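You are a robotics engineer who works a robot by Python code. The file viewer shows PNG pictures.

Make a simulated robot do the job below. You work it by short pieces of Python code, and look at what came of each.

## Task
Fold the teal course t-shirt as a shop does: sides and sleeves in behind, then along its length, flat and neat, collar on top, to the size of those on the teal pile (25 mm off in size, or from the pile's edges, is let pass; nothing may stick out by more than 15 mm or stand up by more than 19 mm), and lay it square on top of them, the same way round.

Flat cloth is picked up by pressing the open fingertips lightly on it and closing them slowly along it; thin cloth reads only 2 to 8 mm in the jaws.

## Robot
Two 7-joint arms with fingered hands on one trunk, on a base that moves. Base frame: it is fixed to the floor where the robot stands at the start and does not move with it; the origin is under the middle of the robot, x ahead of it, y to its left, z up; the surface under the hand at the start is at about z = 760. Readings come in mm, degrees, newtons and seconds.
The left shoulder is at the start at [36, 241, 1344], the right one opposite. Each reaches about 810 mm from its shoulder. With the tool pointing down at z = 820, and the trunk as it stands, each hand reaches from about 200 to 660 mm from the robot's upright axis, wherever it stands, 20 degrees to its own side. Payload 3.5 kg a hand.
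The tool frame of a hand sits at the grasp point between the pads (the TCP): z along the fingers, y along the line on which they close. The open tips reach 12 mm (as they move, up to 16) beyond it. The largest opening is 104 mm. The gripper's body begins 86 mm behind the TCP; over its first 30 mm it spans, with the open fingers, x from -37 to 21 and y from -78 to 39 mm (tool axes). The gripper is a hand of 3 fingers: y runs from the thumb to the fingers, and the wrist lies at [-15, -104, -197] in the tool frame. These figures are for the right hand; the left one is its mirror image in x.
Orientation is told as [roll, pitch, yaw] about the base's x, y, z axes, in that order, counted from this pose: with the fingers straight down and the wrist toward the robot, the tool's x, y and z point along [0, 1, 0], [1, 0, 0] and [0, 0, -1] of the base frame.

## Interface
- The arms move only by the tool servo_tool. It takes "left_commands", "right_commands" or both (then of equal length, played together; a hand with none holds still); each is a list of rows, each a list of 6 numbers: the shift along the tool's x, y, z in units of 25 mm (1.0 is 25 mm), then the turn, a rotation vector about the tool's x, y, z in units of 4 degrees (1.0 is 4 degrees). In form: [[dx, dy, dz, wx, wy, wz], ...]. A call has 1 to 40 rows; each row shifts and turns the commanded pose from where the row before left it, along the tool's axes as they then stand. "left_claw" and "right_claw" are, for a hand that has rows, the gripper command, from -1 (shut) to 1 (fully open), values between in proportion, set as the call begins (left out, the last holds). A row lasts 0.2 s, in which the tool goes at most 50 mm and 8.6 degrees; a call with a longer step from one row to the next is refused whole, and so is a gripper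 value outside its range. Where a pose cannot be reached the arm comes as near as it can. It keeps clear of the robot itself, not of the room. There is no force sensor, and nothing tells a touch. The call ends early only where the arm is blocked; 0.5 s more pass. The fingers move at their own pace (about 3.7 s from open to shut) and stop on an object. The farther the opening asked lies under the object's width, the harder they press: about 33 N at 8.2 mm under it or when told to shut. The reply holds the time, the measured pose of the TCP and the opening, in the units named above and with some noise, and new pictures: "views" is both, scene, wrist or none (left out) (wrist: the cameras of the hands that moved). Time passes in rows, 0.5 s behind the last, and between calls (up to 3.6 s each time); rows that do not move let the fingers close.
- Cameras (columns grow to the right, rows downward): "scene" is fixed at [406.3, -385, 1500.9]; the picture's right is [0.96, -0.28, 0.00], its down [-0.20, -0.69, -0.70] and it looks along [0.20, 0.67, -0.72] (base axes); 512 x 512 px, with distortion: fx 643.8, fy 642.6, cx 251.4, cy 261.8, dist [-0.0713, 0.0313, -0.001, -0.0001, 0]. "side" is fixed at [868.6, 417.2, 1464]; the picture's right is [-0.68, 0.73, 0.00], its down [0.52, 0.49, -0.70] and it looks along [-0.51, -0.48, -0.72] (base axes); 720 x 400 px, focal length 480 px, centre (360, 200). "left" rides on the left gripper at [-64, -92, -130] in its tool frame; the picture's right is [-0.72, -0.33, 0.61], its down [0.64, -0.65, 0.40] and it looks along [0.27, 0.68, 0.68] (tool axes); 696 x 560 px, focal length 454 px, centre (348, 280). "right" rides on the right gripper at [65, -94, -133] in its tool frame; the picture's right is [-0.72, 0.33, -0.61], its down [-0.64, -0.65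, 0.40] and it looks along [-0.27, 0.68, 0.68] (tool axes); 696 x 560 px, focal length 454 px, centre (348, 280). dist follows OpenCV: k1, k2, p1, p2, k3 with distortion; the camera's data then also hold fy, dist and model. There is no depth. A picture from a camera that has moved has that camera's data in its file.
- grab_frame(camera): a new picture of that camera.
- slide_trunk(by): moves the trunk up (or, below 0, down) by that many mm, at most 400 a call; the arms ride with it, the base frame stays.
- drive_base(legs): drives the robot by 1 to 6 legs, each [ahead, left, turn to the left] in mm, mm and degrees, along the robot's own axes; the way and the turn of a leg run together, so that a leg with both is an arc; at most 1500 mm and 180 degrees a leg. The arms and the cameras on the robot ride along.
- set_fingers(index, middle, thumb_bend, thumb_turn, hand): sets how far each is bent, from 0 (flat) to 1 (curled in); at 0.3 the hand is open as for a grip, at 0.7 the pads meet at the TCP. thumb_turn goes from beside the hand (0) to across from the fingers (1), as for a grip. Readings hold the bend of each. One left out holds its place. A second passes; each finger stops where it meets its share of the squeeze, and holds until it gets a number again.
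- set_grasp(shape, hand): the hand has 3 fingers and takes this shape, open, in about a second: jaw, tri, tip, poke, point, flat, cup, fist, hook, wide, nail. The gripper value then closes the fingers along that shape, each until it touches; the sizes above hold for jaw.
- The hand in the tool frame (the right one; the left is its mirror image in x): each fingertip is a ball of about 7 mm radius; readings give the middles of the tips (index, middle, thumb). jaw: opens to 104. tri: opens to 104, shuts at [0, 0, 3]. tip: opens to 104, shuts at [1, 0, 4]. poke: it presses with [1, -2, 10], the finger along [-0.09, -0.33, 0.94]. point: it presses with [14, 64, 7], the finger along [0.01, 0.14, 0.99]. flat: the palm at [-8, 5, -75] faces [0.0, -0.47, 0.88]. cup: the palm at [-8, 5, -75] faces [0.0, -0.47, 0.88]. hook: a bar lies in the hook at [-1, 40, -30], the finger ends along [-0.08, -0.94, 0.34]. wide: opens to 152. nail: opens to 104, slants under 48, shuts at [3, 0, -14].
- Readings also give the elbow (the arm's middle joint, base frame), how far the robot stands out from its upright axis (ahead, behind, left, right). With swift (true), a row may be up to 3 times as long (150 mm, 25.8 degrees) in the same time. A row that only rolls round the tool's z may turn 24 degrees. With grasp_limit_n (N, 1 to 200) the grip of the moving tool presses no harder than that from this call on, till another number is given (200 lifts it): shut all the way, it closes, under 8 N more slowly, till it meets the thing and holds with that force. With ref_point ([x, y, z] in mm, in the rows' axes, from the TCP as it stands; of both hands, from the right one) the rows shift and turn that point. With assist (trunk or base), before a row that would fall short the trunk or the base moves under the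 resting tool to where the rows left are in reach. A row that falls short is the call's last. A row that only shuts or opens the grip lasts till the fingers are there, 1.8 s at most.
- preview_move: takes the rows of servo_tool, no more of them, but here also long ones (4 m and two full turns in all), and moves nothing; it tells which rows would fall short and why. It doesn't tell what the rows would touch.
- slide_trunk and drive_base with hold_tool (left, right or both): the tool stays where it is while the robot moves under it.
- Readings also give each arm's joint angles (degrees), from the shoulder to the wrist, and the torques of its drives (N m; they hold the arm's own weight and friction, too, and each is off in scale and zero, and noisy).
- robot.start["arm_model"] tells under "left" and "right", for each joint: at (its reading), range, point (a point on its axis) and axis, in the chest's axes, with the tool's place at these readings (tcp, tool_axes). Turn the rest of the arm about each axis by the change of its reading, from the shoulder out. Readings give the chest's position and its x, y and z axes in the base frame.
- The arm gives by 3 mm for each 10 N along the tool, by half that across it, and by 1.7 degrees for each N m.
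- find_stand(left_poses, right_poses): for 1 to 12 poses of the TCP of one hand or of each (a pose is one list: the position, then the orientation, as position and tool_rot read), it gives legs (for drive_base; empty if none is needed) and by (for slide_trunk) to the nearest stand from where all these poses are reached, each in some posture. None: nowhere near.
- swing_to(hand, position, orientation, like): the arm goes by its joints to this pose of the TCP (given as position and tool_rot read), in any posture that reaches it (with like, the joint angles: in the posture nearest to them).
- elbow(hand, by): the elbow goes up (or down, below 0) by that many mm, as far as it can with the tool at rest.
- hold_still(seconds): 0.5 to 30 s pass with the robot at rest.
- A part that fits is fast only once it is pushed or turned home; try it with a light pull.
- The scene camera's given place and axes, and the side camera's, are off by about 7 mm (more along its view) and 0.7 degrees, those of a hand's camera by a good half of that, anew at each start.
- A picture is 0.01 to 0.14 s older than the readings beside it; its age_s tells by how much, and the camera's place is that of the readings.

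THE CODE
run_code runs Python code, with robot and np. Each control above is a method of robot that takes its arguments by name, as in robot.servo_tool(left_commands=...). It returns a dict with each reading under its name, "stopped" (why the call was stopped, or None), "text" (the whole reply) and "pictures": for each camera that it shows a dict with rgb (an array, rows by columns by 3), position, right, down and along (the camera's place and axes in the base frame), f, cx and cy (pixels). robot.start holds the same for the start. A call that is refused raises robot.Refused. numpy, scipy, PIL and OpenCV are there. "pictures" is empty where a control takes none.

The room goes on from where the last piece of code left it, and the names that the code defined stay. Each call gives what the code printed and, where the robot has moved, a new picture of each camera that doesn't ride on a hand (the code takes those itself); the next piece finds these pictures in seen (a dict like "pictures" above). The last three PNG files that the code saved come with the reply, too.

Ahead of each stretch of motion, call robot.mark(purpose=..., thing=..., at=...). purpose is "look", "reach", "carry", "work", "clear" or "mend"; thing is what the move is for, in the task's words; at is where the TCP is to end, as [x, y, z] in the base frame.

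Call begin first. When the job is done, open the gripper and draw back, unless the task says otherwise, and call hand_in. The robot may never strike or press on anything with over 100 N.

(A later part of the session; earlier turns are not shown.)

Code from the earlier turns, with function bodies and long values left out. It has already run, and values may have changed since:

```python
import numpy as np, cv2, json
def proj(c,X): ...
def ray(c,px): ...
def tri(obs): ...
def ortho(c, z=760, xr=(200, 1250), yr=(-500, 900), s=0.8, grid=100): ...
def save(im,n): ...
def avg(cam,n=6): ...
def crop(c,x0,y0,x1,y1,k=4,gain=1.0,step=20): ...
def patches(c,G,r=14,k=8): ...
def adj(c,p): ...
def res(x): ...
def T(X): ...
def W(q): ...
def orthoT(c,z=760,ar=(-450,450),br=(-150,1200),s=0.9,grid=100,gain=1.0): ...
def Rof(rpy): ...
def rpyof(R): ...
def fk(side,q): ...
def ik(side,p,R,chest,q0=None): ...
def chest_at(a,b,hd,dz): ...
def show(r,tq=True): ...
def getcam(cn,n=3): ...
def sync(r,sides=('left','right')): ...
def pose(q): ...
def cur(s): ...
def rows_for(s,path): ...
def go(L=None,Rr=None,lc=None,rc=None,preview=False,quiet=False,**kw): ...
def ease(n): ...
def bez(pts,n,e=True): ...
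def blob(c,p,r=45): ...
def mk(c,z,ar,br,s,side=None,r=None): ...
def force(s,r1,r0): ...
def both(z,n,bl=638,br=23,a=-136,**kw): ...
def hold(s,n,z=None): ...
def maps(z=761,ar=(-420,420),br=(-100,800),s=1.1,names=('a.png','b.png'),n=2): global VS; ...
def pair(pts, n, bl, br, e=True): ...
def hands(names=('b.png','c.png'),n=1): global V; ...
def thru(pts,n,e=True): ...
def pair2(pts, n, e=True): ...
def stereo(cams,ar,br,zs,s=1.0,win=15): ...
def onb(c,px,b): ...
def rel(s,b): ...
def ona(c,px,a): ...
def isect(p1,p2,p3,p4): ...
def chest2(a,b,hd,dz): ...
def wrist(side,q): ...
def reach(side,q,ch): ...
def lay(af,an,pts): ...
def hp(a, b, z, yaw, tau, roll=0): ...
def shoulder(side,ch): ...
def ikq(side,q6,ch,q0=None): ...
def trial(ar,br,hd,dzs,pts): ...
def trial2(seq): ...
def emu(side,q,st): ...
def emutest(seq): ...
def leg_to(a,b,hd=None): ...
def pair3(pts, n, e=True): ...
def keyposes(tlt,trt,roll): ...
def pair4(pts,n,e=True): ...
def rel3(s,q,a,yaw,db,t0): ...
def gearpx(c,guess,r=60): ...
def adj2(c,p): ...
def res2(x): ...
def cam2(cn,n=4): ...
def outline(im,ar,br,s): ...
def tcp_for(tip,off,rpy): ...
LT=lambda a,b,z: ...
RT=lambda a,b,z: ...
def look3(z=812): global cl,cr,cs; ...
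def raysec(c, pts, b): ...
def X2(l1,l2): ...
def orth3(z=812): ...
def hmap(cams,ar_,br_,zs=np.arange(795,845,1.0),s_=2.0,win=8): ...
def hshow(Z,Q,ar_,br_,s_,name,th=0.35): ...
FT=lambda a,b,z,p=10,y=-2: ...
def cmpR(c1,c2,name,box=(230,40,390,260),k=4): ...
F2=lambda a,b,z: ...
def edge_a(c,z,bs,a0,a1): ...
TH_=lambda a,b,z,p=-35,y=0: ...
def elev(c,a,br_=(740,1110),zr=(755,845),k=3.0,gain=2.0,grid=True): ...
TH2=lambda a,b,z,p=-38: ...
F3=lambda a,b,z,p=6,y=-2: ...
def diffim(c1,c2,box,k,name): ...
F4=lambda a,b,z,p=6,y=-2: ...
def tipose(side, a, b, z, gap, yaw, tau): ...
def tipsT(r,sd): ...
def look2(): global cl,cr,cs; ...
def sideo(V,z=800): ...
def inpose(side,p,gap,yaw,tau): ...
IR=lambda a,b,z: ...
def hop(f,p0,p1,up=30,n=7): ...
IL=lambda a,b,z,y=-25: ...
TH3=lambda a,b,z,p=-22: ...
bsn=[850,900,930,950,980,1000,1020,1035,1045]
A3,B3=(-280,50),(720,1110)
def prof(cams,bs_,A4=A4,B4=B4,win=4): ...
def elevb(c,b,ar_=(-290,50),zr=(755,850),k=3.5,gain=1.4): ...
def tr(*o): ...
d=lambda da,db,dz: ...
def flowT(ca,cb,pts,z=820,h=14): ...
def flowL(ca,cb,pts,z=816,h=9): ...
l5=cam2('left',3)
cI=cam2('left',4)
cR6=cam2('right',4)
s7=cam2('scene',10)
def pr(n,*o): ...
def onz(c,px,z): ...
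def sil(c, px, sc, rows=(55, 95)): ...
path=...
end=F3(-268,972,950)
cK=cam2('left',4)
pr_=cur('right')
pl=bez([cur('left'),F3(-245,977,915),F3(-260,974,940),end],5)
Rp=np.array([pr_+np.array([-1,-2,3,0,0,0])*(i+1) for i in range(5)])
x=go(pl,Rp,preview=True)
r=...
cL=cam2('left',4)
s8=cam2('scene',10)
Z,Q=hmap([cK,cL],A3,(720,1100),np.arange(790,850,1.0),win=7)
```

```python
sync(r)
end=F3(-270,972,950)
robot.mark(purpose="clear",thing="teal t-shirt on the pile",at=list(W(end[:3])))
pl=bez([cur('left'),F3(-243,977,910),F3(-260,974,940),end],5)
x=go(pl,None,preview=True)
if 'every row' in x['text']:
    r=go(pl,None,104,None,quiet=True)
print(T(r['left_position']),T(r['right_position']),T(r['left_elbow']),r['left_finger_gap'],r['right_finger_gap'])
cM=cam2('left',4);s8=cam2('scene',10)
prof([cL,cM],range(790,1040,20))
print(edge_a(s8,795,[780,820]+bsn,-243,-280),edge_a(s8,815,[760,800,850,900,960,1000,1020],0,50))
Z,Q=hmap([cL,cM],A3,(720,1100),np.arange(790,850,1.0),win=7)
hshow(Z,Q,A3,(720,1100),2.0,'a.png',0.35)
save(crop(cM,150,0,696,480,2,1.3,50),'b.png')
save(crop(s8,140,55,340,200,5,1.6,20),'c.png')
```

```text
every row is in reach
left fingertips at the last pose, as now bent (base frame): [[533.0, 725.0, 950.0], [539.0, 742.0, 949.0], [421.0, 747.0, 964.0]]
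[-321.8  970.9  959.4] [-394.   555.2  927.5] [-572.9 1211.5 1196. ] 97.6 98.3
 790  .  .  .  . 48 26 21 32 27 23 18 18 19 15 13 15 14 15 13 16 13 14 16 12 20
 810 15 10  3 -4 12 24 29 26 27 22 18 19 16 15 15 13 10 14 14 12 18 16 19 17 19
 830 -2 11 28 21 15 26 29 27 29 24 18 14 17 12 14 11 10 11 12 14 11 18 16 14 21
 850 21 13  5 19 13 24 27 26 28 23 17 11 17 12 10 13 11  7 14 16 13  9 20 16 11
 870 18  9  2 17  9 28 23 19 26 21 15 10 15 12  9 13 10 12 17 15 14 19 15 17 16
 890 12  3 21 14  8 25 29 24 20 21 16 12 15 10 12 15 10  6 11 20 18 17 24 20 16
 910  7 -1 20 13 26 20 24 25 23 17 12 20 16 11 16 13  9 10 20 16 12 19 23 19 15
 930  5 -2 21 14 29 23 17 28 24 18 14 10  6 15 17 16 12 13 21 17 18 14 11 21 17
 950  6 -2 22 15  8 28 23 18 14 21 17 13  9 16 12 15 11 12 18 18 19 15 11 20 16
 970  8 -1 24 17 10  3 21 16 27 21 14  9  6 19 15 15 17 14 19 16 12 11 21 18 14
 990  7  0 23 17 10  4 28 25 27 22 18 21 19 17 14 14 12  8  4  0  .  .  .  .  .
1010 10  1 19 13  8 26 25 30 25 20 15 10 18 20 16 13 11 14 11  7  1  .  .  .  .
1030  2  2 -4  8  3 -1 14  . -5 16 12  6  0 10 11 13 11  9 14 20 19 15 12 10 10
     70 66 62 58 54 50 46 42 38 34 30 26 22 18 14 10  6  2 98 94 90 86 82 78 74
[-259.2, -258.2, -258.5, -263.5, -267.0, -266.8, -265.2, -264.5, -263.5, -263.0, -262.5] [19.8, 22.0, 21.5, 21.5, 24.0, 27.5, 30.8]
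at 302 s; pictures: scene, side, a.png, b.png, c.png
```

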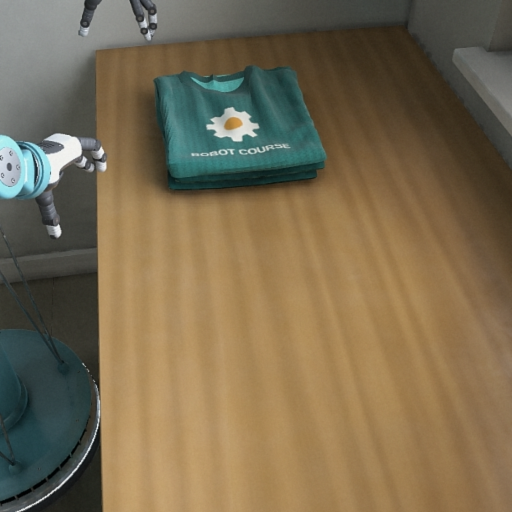

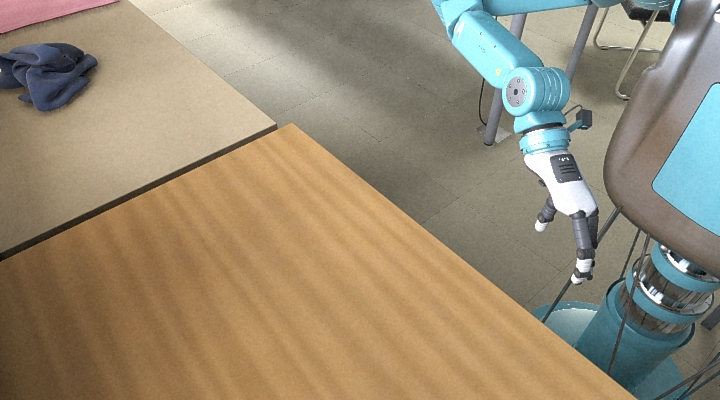

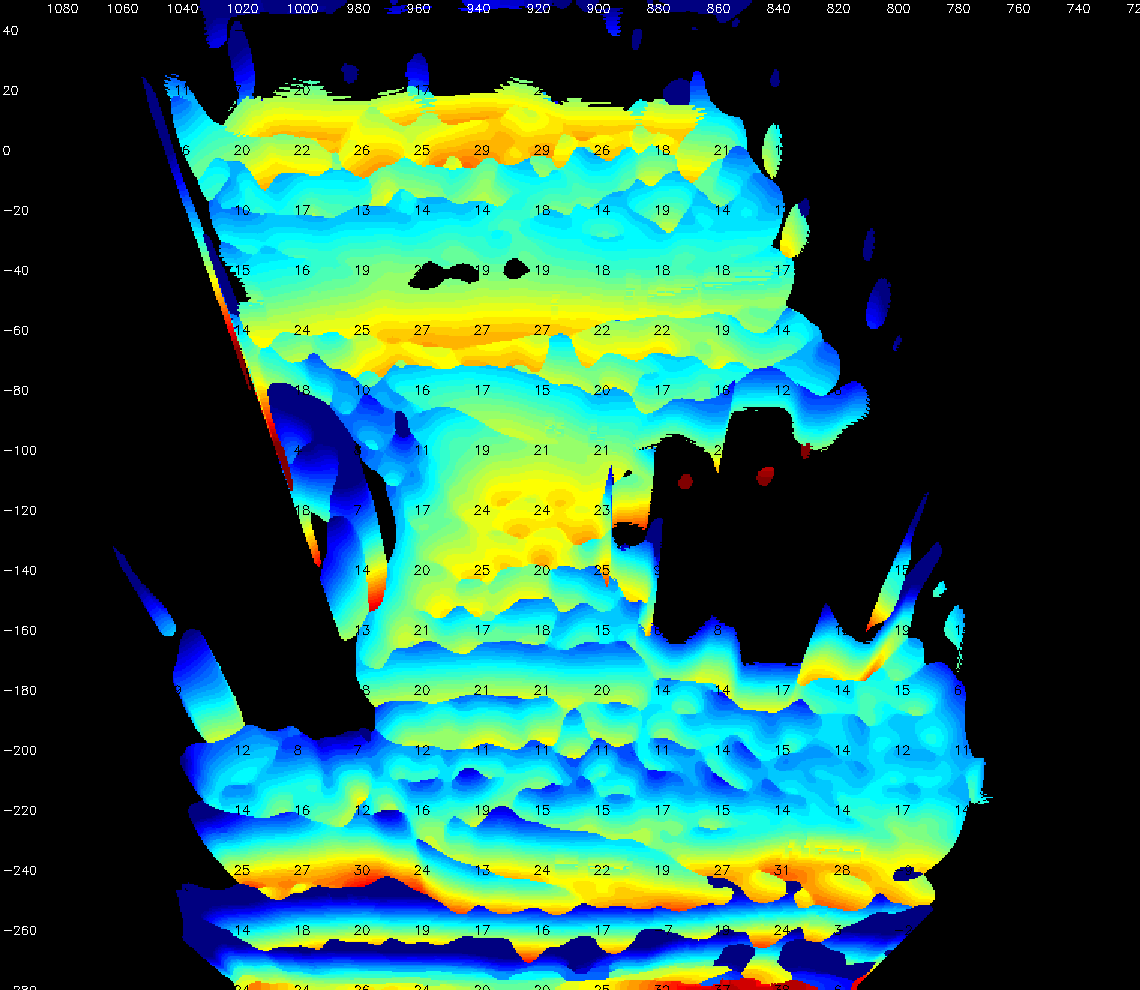

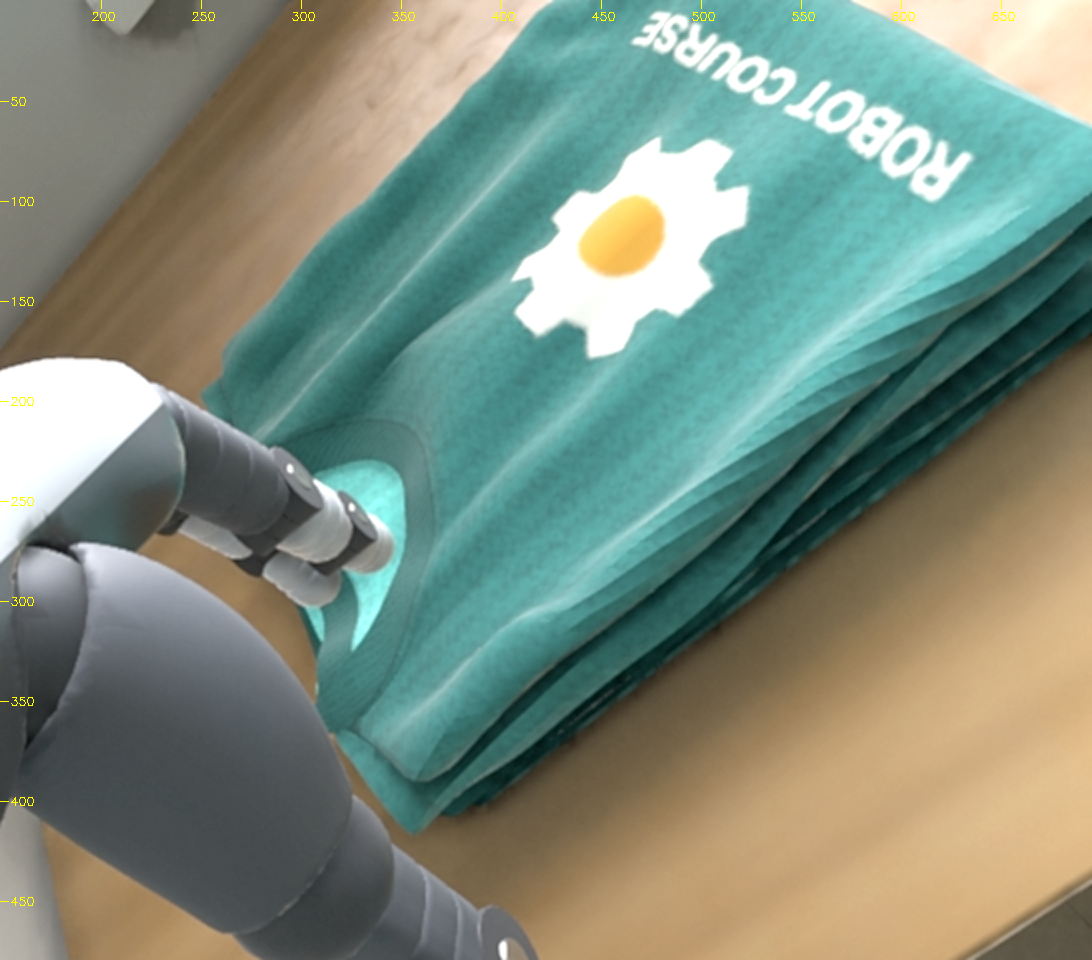

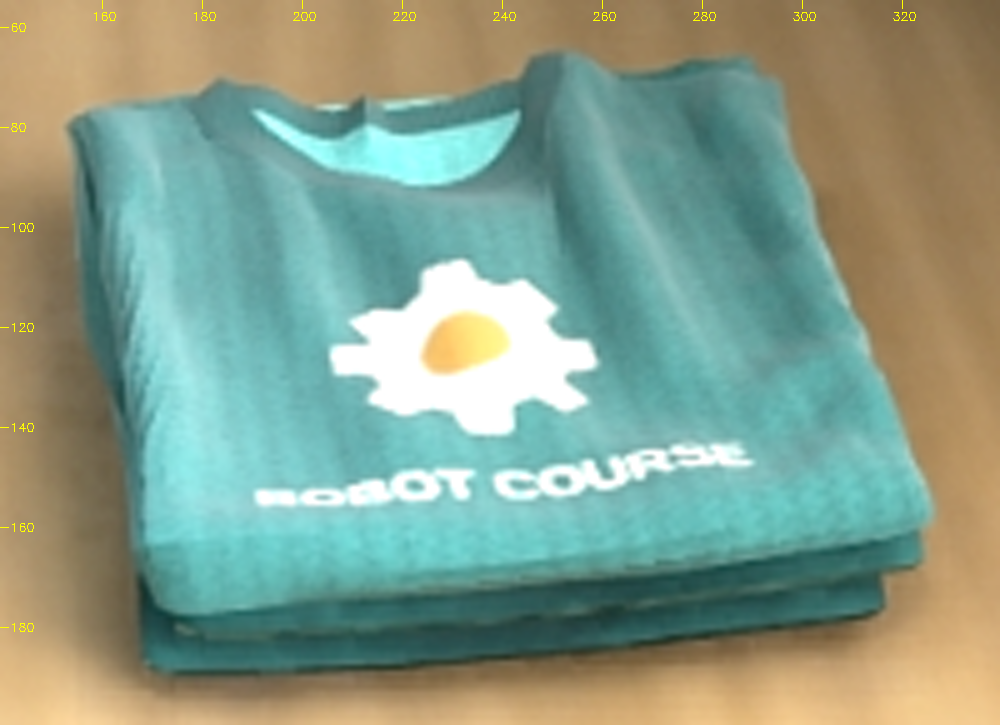

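Request:
hand_in()

```text
Handed in.
```

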